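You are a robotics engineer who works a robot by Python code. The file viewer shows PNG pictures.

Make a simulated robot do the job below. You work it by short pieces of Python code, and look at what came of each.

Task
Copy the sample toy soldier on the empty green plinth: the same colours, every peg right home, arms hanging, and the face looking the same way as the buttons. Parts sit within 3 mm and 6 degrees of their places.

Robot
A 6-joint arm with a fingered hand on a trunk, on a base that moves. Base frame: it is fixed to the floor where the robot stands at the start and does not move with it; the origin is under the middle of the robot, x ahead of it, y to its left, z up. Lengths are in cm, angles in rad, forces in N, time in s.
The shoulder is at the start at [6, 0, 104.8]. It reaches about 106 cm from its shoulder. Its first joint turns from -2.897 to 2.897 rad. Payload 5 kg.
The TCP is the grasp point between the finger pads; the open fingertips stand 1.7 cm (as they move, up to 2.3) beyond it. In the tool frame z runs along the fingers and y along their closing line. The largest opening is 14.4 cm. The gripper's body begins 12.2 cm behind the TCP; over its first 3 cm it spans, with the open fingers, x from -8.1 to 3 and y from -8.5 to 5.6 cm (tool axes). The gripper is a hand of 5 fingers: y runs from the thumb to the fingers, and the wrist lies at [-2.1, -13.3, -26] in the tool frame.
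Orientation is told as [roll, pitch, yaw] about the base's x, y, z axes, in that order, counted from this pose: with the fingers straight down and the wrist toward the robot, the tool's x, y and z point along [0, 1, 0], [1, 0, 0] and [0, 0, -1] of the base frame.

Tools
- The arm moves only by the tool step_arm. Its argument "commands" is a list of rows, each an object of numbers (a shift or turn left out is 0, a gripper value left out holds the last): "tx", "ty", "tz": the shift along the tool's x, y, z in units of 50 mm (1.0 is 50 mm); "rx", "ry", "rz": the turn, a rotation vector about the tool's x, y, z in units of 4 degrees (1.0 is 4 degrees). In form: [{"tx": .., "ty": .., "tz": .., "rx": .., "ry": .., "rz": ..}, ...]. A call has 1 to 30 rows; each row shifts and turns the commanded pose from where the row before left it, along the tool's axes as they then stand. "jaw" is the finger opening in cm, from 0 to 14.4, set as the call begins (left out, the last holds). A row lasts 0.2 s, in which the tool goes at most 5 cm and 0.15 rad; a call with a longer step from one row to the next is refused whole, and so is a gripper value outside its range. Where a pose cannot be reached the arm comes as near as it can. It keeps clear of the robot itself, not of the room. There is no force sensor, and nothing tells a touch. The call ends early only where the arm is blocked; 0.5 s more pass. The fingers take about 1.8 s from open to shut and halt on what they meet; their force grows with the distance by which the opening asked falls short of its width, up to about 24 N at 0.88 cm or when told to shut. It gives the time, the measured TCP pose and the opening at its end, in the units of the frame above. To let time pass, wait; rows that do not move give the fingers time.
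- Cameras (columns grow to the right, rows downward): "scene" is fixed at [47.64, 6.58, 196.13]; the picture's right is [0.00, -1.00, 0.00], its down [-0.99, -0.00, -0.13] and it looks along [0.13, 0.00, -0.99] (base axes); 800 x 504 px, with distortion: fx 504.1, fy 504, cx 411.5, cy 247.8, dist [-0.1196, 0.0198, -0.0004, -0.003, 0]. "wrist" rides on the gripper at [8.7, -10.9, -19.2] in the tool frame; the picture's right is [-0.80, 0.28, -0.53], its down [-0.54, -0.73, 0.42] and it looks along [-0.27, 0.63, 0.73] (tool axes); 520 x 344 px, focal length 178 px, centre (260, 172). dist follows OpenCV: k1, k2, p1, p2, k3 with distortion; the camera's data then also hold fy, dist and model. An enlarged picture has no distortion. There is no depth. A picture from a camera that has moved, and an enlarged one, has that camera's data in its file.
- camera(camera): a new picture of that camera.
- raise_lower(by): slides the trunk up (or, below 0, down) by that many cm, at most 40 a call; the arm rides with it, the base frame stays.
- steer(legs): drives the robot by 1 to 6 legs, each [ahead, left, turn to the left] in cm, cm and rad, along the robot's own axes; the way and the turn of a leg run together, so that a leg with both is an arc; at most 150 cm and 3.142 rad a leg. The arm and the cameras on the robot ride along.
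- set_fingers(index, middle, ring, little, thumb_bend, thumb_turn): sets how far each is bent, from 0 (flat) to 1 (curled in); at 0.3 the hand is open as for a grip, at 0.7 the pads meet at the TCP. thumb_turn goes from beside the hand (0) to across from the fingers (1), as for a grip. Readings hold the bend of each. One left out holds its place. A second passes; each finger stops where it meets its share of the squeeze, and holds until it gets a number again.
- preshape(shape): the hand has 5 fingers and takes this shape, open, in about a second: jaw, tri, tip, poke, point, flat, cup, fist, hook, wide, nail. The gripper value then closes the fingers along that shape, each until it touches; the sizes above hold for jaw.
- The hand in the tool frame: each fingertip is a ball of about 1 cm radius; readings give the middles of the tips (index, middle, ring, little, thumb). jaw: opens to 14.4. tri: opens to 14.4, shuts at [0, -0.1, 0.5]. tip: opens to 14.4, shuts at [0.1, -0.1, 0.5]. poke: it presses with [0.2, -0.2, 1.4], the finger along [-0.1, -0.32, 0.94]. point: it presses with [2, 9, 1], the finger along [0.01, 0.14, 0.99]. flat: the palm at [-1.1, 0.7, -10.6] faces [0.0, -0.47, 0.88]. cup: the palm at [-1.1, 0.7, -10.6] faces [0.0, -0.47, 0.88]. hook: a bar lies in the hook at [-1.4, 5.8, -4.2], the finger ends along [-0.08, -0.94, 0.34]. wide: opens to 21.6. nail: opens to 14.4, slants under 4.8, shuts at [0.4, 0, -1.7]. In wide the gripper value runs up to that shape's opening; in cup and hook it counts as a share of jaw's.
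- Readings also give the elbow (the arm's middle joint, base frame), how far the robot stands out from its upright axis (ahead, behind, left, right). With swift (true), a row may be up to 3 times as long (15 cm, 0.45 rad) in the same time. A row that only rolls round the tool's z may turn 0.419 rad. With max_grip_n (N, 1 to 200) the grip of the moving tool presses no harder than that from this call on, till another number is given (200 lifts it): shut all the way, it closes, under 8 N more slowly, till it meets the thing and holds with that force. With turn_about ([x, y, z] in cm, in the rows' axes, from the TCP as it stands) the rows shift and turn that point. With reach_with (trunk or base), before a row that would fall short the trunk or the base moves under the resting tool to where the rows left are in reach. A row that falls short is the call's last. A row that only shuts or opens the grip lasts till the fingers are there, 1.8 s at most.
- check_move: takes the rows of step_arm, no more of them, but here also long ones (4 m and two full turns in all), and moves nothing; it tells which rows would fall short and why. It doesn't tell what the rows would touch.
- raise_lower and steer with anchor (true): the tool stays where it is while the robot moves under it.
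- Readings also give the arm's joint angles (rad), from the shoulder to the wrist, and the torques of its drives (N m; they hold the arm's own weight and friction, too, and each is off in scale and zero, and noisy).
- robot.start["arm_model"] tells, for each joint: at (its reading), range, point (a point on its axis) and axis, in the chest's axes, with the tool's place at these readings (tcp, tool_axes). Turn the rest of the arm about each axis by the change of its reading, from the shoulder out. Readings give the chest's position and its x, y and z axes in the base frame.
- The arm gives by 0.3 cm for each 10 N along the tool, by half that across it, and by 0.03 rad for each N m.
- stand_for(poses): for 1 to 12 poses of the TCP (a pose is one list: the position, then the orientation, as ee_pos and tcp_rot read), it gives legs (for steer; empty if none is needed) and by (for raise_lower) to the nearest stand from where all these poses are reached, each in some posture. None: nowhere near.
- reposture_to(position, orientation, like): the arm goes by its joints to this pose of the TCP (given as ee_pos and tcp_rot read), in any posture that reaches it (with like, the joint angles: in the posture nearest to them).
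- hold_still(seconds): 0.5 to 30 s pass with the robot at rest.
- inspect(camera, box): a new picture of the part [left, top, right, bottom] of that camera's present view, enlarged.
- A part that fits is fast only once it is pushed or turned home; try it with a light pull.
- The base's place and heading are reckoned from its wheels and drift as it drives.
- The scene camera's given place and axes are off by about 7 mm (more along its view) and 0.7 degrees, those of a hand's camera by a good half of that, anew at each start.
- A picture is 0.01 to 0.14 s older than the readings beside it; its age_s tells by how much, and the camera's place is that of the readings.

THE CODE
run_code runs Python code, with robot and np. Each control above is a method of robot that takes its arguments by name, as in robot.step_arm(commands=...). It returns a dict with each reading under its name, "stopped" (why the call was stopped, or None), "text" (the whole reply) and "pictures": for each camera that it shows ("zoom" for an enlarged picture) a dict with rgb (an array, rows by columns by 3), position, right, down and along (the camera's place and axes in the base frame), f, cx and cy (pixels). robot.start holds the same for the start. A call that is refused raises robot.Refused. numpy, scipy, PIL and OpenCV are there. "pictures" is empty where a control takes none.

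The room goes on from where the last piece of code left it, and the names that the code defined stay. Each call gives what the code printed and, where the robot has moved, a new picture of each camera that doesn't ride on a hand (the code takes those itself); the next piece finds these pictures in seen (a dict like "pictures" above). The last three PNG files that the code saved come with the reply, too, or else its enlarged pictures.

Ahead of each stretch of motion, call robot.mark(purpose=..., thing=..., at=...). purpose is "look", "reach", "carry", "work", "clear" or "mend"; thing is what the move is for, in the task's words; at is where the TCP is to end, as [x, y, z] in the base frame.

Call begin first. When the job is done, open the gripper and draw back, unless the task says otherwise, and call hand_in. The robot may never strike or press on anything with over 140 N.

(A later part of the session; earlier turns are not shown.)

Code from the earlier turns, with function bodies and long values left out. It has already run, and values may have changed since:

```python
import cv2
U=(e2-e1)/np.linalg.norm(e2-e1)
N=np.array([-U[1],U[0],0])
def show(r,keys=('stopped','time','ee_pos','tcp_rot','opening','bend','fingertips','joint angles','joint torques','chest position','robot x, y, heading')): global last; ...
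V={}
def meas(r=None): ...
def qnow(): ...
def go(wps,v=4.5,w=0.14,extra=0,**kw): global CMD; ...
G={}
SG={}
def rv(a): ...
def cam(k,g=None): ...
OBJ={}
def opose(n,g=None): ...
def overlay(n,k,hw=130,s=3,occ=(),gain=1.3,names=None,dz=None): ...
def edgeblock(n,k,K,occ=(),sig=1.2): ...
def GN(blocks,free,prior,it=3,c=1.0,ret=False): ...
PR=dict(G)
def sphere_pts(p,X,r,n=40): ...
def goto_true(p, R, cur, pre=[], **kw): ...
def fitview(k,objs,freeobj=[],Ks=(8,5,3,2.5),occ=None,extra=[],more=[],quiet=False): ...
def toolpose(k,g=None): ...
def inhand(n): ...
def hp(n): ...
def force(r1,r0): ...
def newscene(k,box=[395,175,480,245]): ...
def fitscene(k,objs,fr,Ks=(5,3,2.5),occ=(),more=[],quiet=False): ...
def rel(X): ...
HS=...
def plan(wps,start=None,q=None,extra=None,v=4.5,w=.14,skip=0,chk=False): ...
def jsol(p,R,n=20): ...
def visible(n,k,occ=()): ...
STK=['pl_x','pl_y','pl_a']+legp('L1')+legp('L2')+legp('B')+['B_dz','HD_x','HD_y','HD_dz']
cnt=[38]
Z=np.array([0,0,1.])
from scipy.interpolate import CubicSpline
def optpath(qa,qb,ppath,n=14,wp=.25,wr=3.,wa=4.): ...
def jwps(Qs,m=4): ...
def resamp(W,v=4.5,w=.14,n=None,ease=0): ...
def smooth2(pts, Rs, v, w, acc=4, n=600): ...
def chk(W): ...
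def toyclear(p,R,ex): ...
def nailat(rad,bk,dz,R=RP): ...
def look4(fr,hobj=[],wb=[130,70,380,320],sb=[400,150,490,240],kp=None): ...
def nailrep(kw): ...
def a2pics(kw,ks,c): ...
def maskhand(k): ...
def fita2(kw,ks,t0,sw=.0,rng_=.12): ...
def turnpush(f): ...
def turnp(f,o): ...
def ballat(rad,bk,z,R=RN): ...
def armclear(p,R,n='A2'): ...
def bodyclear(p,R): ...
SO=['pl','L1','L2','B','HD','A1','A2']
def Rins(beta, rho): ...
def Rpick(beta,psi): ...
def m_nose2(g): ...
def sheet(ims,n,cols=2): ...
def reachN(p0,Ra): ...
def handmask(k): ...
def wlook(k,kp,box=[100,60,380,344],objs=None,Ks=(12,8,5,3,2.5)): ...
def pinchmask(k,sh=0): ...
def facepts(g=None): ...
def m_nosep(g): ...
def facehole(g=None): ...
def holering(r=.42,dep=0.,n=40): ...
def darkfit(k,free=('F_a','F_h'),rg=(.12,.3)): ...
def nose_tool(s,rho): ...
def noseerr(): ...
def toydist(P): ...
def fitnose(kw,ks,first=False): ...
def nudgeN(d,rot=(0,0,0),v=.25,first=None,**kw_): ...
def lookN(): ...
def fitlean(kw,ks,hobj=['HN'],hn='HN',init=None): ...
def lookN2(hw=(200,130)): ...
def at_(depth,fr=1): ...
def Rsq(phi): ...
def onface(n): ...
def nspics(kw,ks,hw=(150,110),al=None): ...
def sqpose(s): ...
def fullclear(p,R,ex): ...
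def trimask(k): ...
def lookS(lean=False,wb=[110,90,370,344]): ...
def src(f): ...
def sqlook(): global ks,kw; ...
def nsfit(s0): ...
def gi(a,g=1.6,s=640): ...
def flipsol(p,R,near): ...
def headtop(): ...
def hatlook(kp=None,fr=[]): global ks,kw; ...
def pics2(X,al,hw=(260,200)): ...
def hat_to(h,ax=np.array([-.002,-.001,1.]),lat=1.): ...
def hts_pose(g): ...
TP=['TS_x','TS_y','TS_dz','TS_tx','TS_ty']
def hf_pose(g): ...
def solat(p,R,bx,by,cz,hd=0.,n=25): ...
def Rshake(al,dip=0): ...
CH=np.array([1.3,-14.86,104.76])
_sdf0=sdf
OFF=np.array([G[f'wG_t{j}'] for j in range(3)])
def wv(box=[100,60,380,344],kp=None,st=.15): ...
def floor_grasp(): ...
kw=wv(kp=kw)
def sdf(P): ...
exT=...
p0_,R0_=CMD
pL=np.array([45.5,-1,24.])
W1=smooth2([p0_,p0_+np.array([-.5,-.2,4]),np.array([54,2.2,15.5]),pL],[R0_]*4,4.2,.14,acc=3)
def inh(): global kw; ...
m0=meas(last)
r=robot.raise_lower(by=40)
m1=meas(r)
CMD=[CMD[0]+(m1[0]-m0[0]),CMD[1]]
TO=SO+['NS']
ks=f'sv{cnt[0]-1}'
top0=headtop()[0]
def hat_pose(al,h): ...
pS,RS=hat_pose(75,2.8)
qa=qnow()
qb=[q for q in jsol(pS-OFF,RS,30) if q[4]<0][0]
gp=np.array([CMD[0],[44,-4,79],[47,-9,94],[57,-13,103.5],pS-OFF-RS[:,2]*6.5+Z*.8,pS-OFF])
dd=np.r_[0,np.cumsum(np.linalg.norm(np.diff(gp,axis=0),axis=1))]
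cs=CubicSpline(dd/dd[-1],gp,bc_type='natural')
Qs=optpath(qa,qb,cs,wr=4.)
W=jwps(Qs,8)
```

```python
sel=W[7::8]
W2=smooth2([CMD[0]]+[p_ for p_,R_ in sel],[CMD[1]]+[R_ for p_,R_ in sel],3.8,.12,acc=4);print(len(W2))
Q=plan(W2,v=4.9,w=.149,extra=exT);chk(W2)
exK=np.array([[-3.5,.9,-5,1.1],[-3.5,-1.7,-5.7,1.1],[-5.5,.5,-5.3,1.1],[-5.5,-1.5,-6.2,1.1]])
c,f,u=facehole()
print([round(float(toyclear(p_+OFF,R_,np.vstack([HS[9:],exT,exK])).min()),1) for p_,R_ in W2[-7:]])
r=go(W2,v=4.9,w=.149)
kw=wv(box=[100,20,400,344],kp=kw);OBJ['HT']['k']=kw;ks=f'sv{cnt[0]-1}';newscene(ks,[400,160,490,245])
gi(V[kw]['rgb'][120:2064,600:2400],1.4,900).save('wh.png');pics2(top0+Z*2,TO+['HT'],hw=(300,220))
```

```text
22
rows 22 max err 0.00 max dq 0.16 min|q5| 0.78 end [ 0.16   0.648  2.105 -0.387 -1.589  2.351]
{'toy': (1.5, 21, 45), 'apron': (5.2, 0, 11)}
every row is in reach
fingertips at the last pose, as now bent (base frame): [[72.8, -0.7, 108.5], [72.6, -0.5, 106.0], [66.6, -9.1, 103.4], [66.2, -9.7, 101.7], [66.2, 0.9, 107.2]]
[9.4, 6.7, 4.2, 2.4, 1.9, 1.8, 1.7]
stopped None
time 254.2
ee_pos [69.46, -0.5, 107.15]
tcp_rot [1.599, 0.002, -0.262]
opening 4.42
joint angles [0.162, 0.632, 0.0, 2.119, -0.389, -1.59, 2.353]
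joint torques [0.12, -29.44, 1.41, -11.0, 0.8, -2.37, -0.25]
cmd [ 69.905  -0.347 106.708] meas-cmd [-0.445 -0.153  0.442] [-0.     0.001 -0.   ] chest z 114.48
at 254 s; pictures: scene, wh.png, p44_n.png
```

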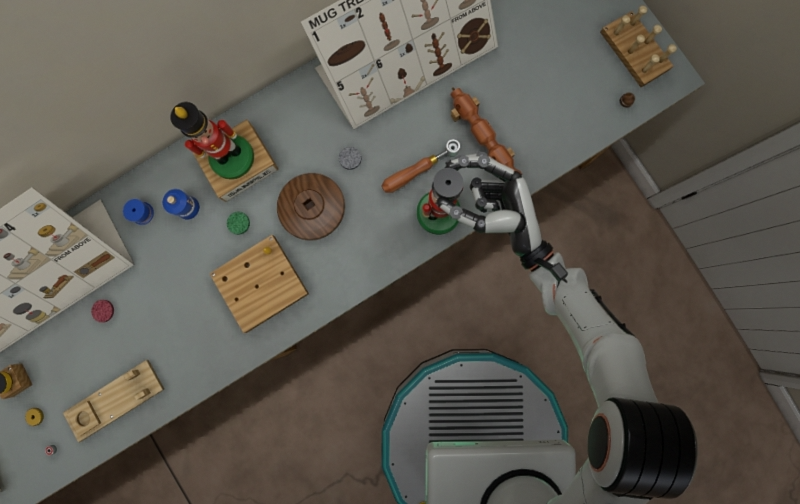

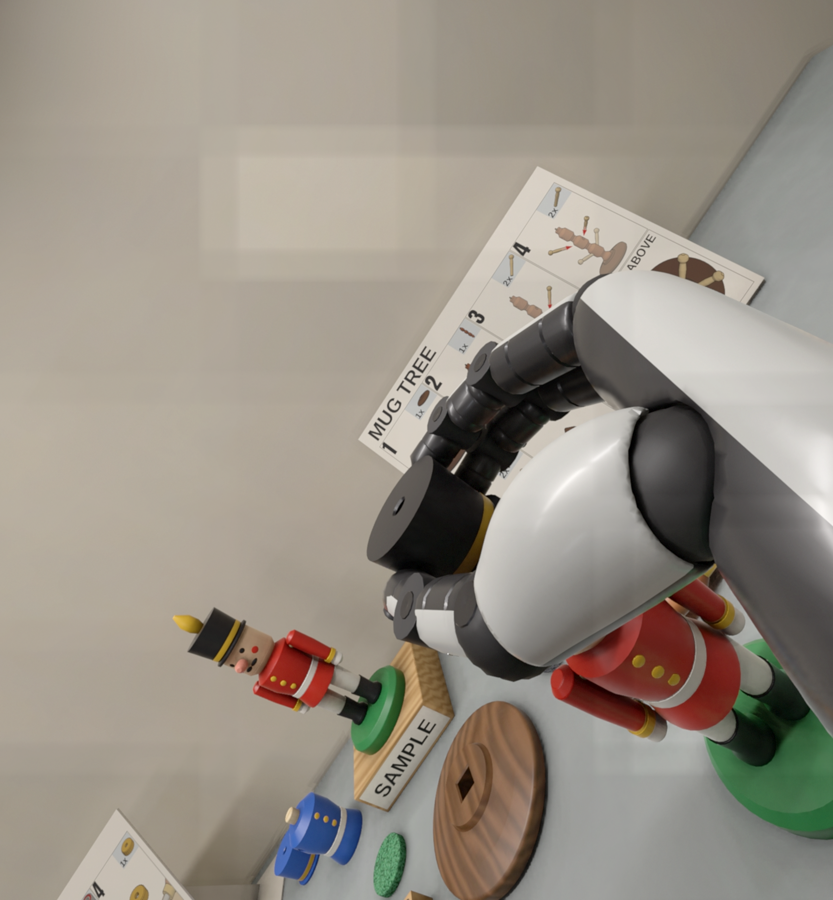

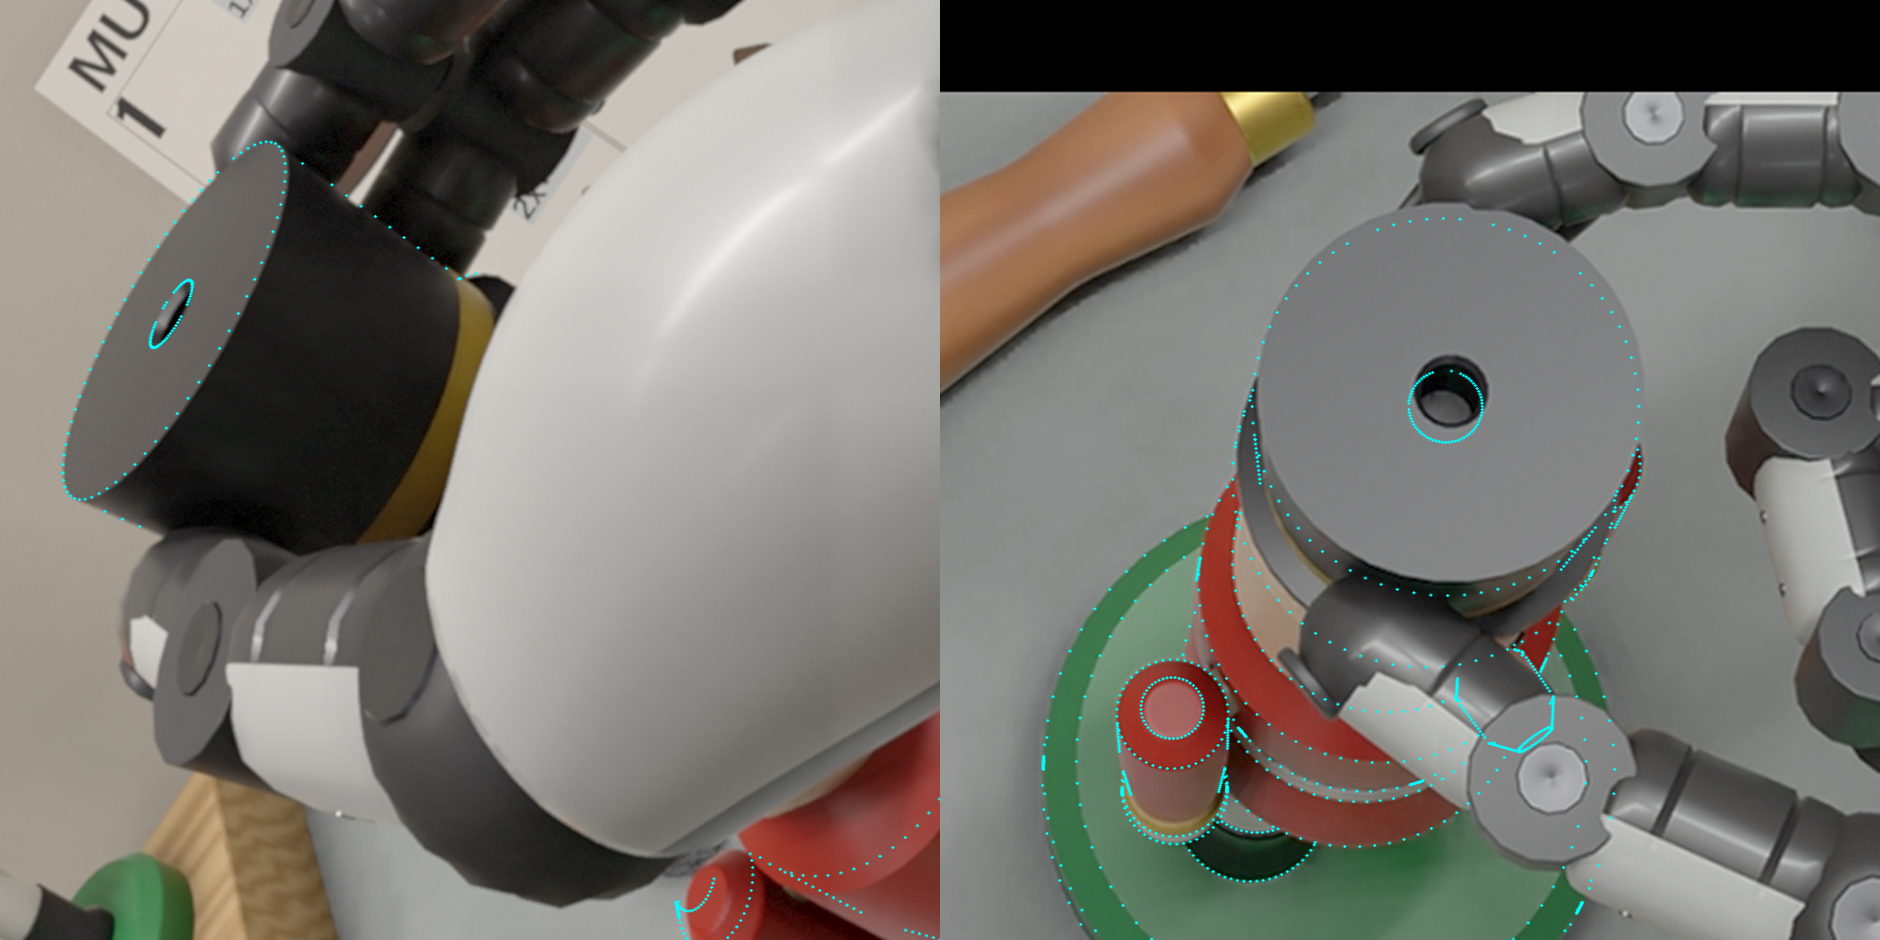

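```python
def sidemask(k):
    cv=lambda P:(np.array(P,float)/.463+[600,120]).astype(np.float32)
    V[k]['fm']=[(cv([(380,600),(398,567),(473,570),(487,503),(538,432),(600,405),(640,402),(718,440),(718,568),(683,595),(547,676),(510,686),(468,672),(392,644)]),1e3),
                (cv([(572,300),(600,266),(700,276),(900,340),(900,830),(757,653),(712,568),(712,440),(600,403)]),1e3)]
def fingermask2(ks,kw):
    x,R=toolpose(kw);p=cam(ks);ft=np.array(V[kw]['read']['fingertips']);M=[]
    for t,ch in((ft[4],[([0,-.5,.5],.95),([0,0,0],1.2),([0,-1.6,-2.8],1.4),([0,-2.2,-7],1.8)]),(ft[0],[([0,.5,.5],.9),([0,0,0],1.05),([0,1.2,-2.4],1.2),([0,2,-6],1.3)]),(ft[1],[([0,.5,.5],.9),([0,0,0],1.05),([0,1.2,-2.4],1.2),([0,2,-6],1.3)])):
        Q=np.vstack([sphere_pts(p,x+R@(t+[.15,-.15,0]+d),r_) for d,r_ in ch]);M.append((cv2.convexHull(Q.astype(np.float32))[:,0],(x+R@t)[2]))
    V[ks]['fm']=M
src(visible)
def sidefit(fr=[],Ks=(8,5,4,3,2.5),hn='HT'):
    al=TO+[hn];frs=[f'{kw}_{a}{i}' for a in'tr' for i in range(3)]+hp(hn)+fr
    sidemask(kw)
    for K in Ks:
        fingermask2(ks,kw)
        EB=[b for b in[edgeblock(n,kw,K,al) for n in al]+[edgeblock(n,kw,K,['Spl','SB','SH','ST']) for n in('Spl','ST')]+[edgeblock(n,ks,K,al,sig=.8) for n in al] if b]
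        sd=GN(EB,frs,PR,it=3,c=max(.6,K/4))
    print([(b.name,len(b(G)),round(float(np.median(np.abs(b(G)))*b.sig),2)) for b in EB]);print({k:(round(float(G[k]),3),round(float(sd[k]),3)) for k in frs})
    x,R=toolpose(kw);o,Ro=opose(hn);t,Rt=headtop()
    print('tool',x,'inhand',inhand(hn)[0],inhand(hn)[1][:,2]);print('hat-top',o-t,'axis',Ro[:,2],'head axis',Rt[:,2])
for a in hp('HT'):PR[a]=G[a]
SG.update(HT_t0=.1,HT_t1=.1,HT_t2=.1)
for j in range(3):SG[f'{kw}_r{j}']=.004
sidemask(kw);fitview(kw,['pl','L1','L2','B','A1','Spl','ST'],Ks=(20,14,10,6,4),occ=TO,quiet=True)
sidefit(Ks=(14,10,6,4,3,2.5));pics2(top0-Z*2,TO+['HT'],hw=(560,220))
```

```text
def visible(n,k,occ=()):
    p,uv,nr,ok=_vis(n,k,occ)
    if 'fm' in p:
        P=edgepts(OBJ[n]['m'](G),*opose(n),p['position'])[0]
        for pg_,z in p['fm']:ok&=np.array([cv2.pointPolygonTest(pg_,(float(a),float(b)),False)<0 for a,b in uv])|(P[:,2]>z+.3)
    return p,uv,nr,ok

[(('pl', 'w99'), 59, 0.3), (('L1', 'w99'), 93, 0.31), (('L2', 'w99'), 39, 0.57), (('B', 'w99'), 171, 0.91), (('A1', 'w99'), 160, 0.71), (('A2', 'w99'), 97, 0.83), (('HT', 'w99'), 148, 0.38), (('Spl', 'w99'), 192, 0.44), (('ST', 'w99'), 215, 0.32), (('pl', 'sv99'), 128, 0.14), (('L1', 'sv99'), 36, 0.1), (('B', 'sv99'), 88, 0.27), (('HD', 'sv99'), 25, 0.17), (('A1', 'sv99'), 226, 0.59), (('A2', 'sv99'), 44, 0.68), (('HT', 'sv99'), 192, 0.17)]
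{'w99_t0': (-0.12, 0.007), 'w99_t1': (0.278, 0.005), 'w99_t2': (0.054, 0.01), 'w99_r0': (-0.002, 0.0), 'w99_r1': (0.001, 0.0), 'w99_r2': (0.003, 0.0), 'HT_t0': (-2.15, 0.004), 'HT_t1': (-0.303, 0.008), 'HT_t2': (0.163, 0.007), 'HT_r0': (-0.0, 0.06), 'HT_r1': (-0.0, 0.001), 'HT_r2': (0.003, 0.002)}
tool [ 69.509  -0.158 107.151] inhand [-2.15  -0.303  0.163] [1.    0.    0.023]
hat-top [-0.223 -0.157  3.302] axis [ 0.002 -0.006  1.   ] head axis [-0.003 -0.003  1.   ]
at 254 s; pictures: p45_n.png
```

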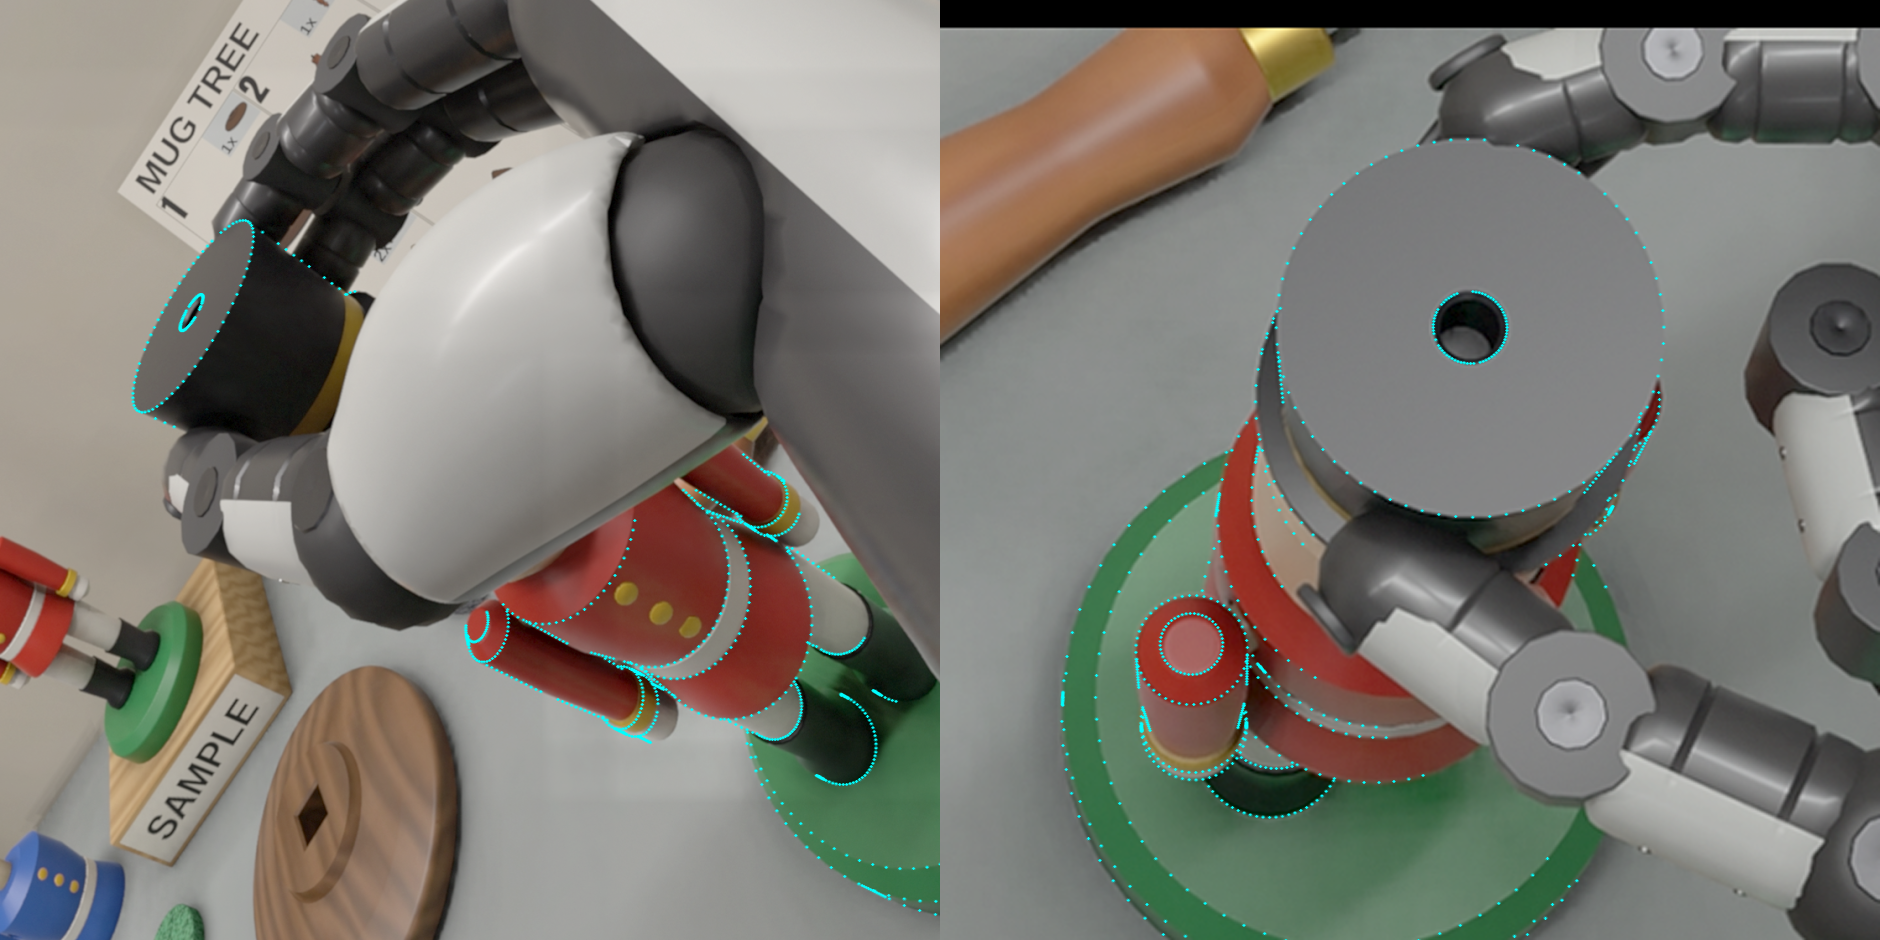

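```python
def sidelook(fr=[]):
    global kw,ks
    kp=kw;kw=wv(box=[140,150,400,344],kp=kp);OBJ['HT']['k']=kw;ks=f'sv{cnt[0]-1}';newscene(ks,[400,160,490,245])
    for a in hp('HT')+fr:PR[a]=G[a]
    for j in range(3):SG[f'{kw}_r{j}']=.004
    sidefit(fr,Ks=(10,6,4,3,2.5));pics2(top0-Z*2,TO+['HT'],hw=(560,220))
p_,R_=hat_to(1.4,ax=np.array([-.001,-.002,1.]))
r0=goto_true(p_,R_,toolpose(kw),v=1.)
sidelook()
```

```text
stopped None
time 255.1
ee_pos [69.83, -0.18, 105.28]
tcp_rot [1.599, -0.006, -0.261]
opening 4.47
joint angles [0.157, 0.688, 0.0, 2.096, -0.365, -1.623, 2.332]
joint torques [0.24, -30.06, 1.0, -9.91, 0.75, -2.31, -0.31]
cmd [ 70.121  -0.185 104.807] meas-cmd [-0.291  0.005  0.473] [ 0.001 -0.004  0.001] chest z 114.48
[(('pl', 'w100'), 68, 0.26), (('L1', 'w100'), 98, 0.3), (('L2', 'w100'), 72, 0.44), (('B', 'w100'), 145, 0.8), (('A1', 'w100'), 87, 0.99), (('A2', 'w100'), 109, 0.6), (('HT', 'w100'), 147, 0.36), (('Spl', 'w100'), 184, 0.45), (('ST', 'w100'), 213, 0.47), (('pl', 'sv100'), 129, 0.16), (('L1', 'sv100'), 36, 0.1), (('B', 'sv100'), 82, 0.28), (('HD', 'sv100'), 11, 0.21), (('A1', 'sv100'), 226, 0.58), (('A2', 'sv100'), 75, 0.98), (('NS', 'sv100'), 18, 0.35), (('HT', 'sv100'), 195, 0.17)]
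{'w100_t0': (-0.118, 0.008), 'w100_t1': (0.261, 0.004), 'w100_t2': (-0.016, 0.012), 'w100_r0': (-0.001, 0.0), 'w100_r1': (0.002, 0.0), 'w100_r2': (0.004, 0.0), 'HT_t0': (-2.122, 0.004), 'HT_t1': (-0.364, 0.008), 'HT_t2': (0.153, 0.007), 'HT_r0': (-0.001, 0.06), 'HT_r1': (-0.003, 0.001), 'HT_r2': (0.029, 0.002)}
tool [ 69.713   0.039 105.278] inhand [-2.122 -0.364  0.153] [0.999 0.027 0.026]
hat-top [-0.061  0.039  1.453] axis [ 0.019 -0.008  1.   ] head axis [-0.003 -0.003  1.   ]
at 255 s; pictures: scene, p46_n.png
```

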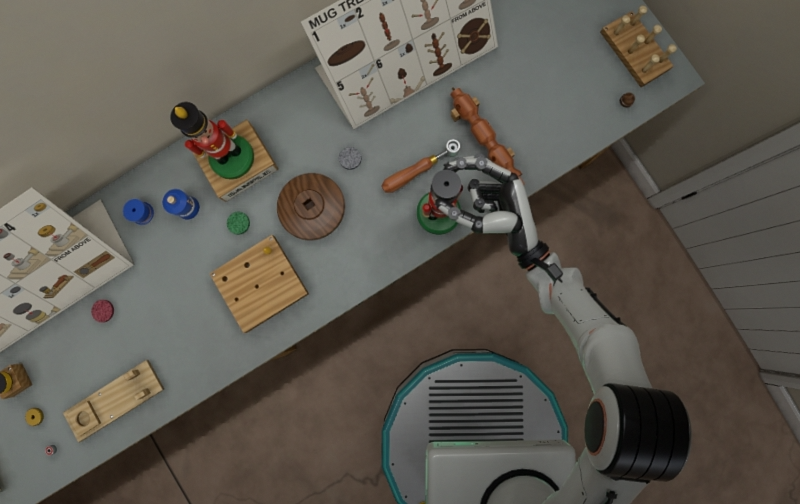

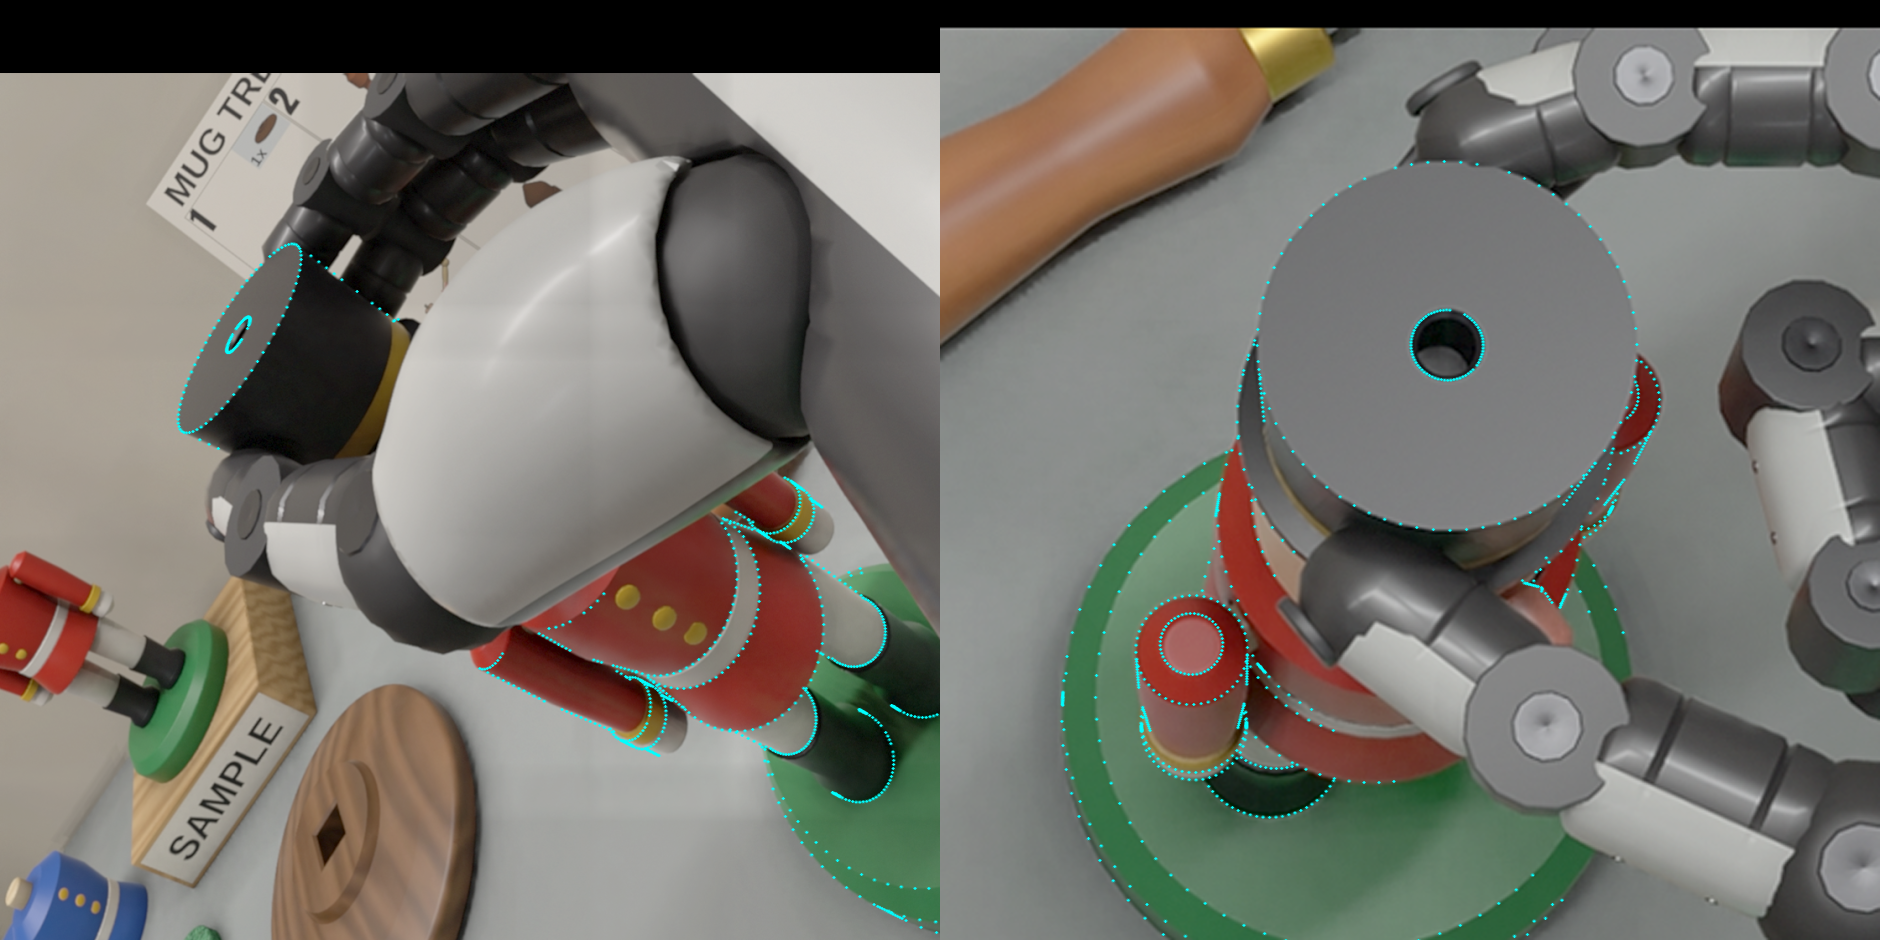

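```python
p_,R_=hat_to(.6,ax=np.array([.005,-.003,1.]))
r0=goto_true(p_,R_,toolpose(kw),v=.5)
sidelook(['B_tx','B_ty'])
```

```text
stopped None
time 255.9
ee_pos [69.85, -0.23, 104.42]
tcp_rot [1.601, -0.015, -0.263]
opening 4.44
joint angles [0.159, 0.716, 0.0, 2.082, -0.353, -1.642, 2.323]
joint torques [-0.75, -29.64, 0.98, -9.64, 0.93, -2.45, -0.2]
cmd [ 70.156  -0.216 103.959] meas-cmd [-0.306 -0.014  0.461] [ 0.005 -0.    -0.001] chest z 114.48
[(('pl', 'w101'), 74, 0.3), (('L1', 'w101'), 101, 0.36), (('L2', 'w101'), 79, 0.33), (('B', 'w101'), 128, 0.72), (('A1', 'w101'), 80, 1.02), (('A2', 'w101'), 91, 0.82), (('HT', 'w101'), 145, 0.34), (('Spl', 'w101'), 206, 0.6), (('ST', 'w101'), 215, 0.9), (('pl', 'sv101'), 129, 0.15), (('L1', 'sv101'), 36, 0.1), (('B', 'sv101'), 78, 0.26), (('HD', 'sv101'), 8, 0.15), (('A1', 'sv101'), 225, 0.64), (('A2', 'sv101'), 77, 0.94), (('NS', 'sv101'), 20, 0.42), (('HT', 'sv101'), 194, 0.18)]
{'w101_t0': (-0.117, 0.008), 'w101_t1': (0.151, 0.005), 'w101_t2': (0.011, 0.012), 'w101_r0': (0.002, 0.0), 'w101_r1': (0.002, 0.0), 'w101_r2': (0.003, 0.0), 'HT_t0': (-2.14, 0.004), 'HT_t1': (-0.35, 0.008), 'HT_t2': (0.153, 0.008), 'HT_r0': (0.0, 0.06), 'HT_r1': (-0.004, 0.001), 'HT_r2': (0.024, 0.002), 'B_tx': (0.003, 0.0), 'B_ty': (-0.001, 0.001)}
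tool [ 69.822  -0.002 104.466] inhand [-2.14  -0.35   0.153] [0.999 0.021 0.027]
hat-top [ 0.055 -0.007  0.622] axis [ 0.005 -0.005  1.   ] head axis [-0.001 -0.003  1.   ]
at 256 s; pictures: scene, p47_n.png
```

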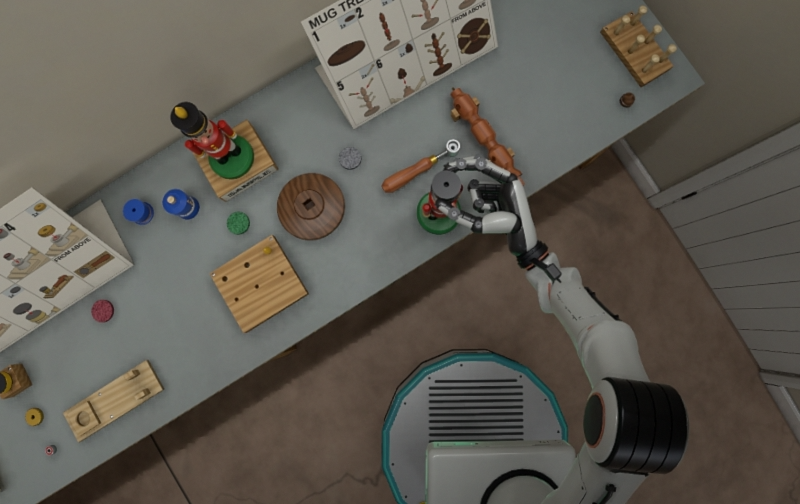

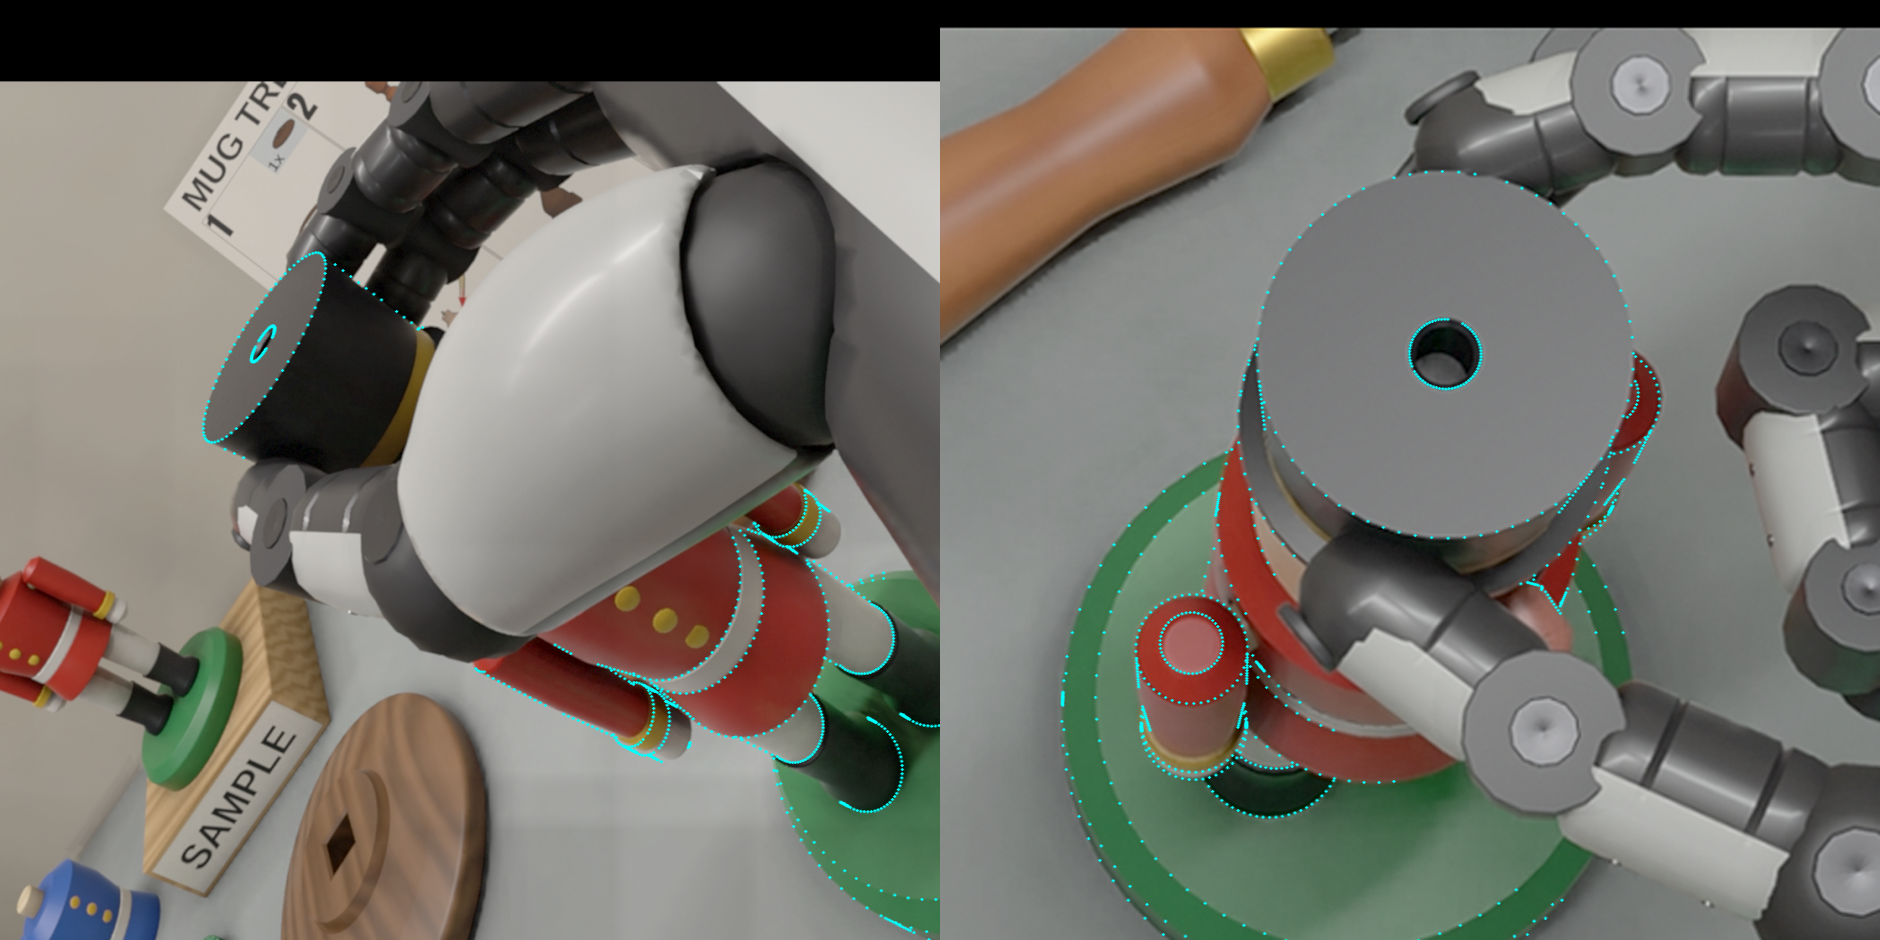

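```python
p_,R_=hat_to(-.45,ax=np.array([.0,-.003,1.]),lat=.5)
r1=goto_true(p_,R_,toolpose(kw),v=.4,extra=1)
print('force',force(r1,r0),r1['fingertips'])
sidelook(['B_tx','B_ty'])
```

```text
stopped None
time 257.0
ee_pos [69.89, -0.23, 103.74]
tcp_rot [1.605, -0.026, -0.263]
opening 4.42
joint angles [0.157, 0.742, 0.0, 2.072, -0.339, -1.667, 2.314]
joint torques [-0.95, -24.52, 1.27, -7.64, 0.11, -1.42, -0.73]
cmd [ 70.117  -0.209 102.889] meas-cmd [-0.227 -0.021  0.851] [ 0.008 -0.007 -0.001] chest z 114.5
force [-1.287 -0.829  8.397] [[1.34, 3.08, 0.6], [-1.21, 2.92, 0.51], [-3.48, -0.59, -9.26], [-5.18, -0.81, -10.05], [0.15, -3.61, 0.49]]
[(('pl', 'w102'), 77, 0.31), (('L1', 'w102'), 102, 0.33), (('L2', 'w102'), 78, 0.41), (('B', 'w102'), 112, 0.7), (('A1', 'w102'), 80, 1.22), (('A2', 'w102'), 72, 0.73), (('HT', 'w102'), 149, 0.34), (('Spl', 'w102'), 199, 0.61), (('ST', 'w102'), 215, 0.74), (('pl', 'sv102'), 129, 0.15), (('L1', 'sv102'), 36, 0.11), (('B', 'sv102'), 57, 0.25), (('HD', 'sv102'), 6, 0.76), (('A1', 'sv102'), 222, 0.72), (('A2', 'sv102'), 83, 0.7), (('NS', 'sv102'), 21, 1.17), (('HT', 'sv102'), 186, 0.17)]
{'w102_t0': (-0.128, 0.008), 'w102_t1': (0.152, 0.005), 'w102_t2': (0.074, 0.012), 'w102_r0': (-0.001, 0.0), 'w102_r1': (0.003, 0.0), 'w102_r2': (0.002, 0.0), 'HT_t0': (-2.018, 0.004), 'HT_t1': (-0.358, 0.008), 'HT_t2': (0.149, 0.008), 'HT_r0': (0.0, 0.06), 'HT_r1': (-0.008, 0.001), 'HT_r2': (0.026, 0.002), 'B_tx': (0.004, 0.0), 'B_ty': (-0.005, 0.001)}
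tool [ 69.79   -0.018 103.711] inhand [-2.018 -0.358  0.149] [0.999 0.024 0.031]
hat-top [ 0.083 -0.022 -0.015] axis [-0.002 -0.001  1.   ] head axis [-0.005 -0.004  1.   ]
at 257 s; pictures: scene, p48_n.png
```

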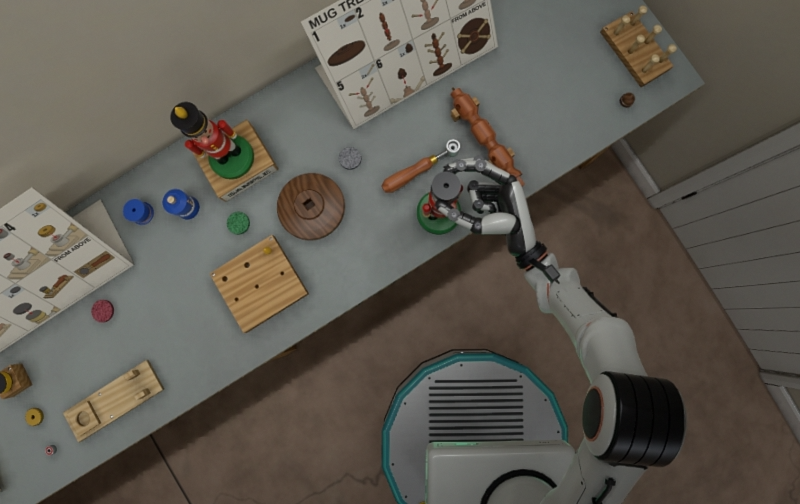

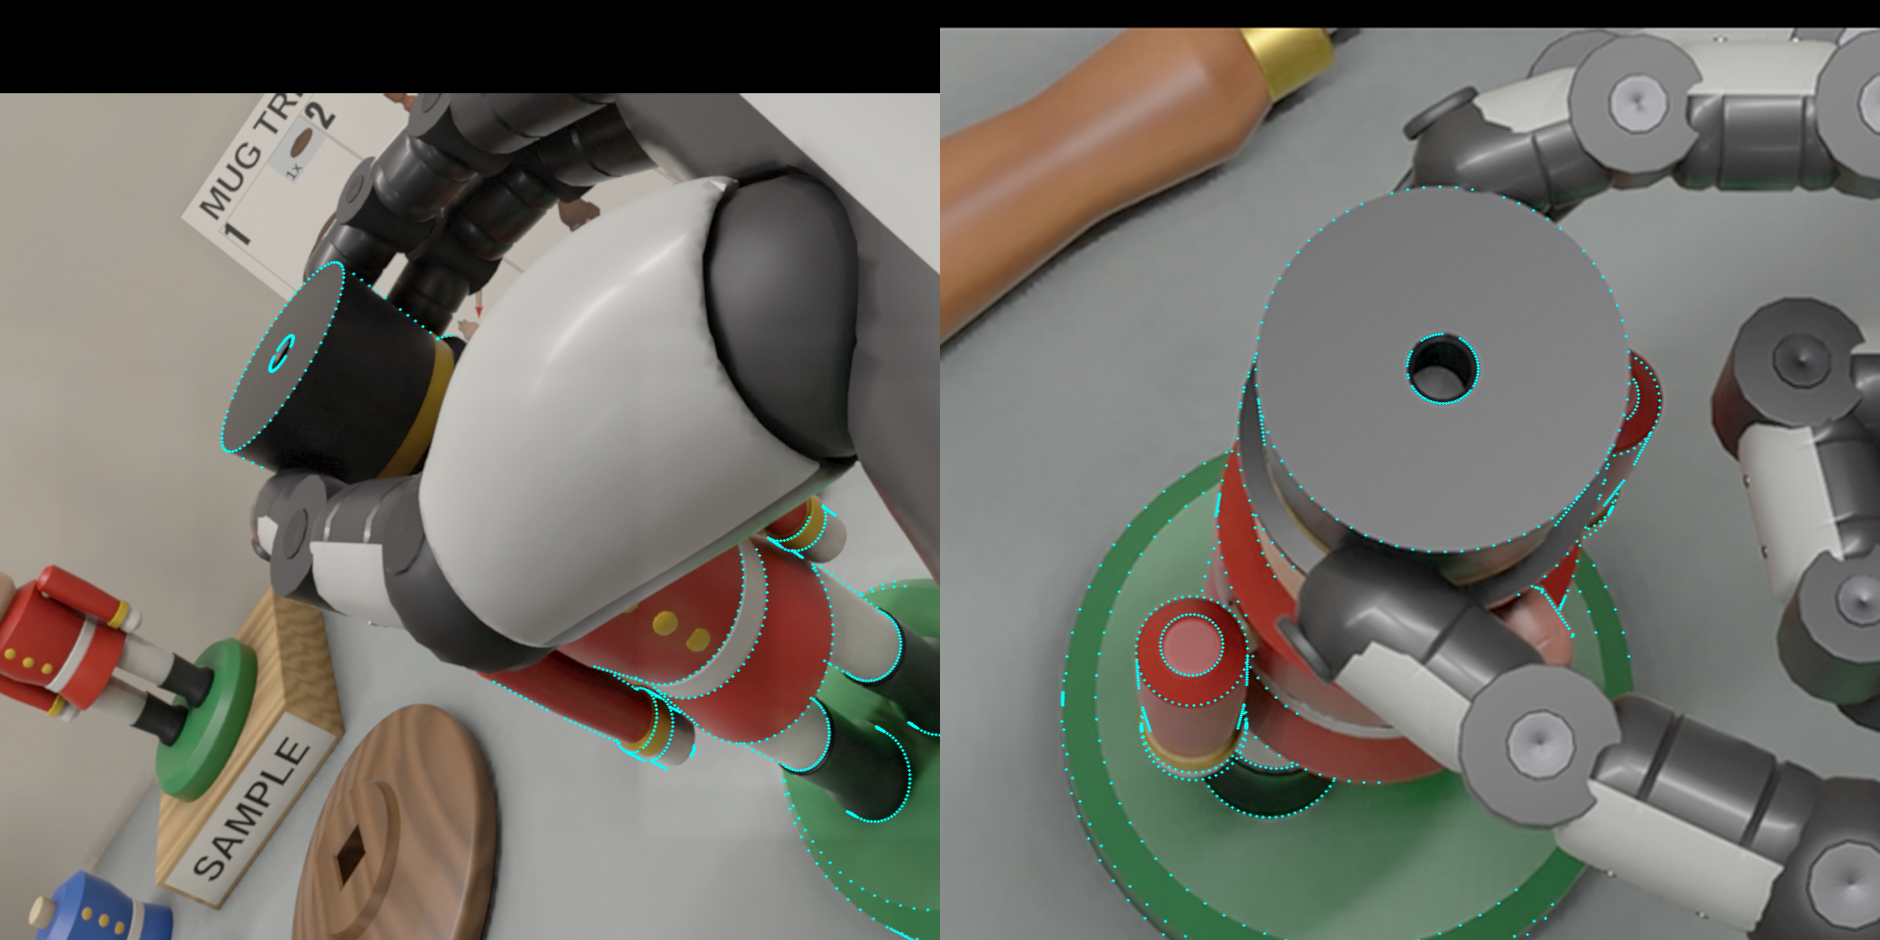

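```python
robot.mark(purpose='clear',thing='black hat',at=[round(float(x),1) for x in CMD[0]-CMD[1][:,2]*5+Z*3])
r=go([(CMD[0]+Z*.25,CMD[1])],v=.5,extra=5,jaw=8.2)
print(r['fingertips'])
TO=SO+['NS','TS']
for a in TP:G[a]=PR[a]=0.
kp=kw;kw=wv(box=[140,150,400,344],kp=kp);ks=f'sv{cnt[0]-1}';newscene(ks,[400,160,490,245]);trimask(kw);fingermask2(ks,kw)
pics2(top0,TO,hw=(450,220))
```

```text
stopped None
time 258.7
ee_pos [69.9, -0.29, 103.59]
tcp_rot [1.601, -0.022, -0.262]
opening 8.14
joint angles [0.157, 0.74, 0.0, 2.073, -0.34, -1.663, 2.314]
joint torques [-0.12, -29.59, 1.2, -9.8, 0.75, -2.34, -0.27]
cmd [ 70.117  -0.209 103.139] meas-cmd [-0.217 -0.081  0.451] [ 0.005 -0.002 -0.   ] chest z 114.48
[[1.19, 5.11, 0.58], [-1.2, 5.14, 0.66], [-3.51, -0.91, -8.13], [-5.15, -1.06, -9.12], [-0.07, -5.21, 0.39]]
at 259 s; pictures: scene, p49_n.png
```

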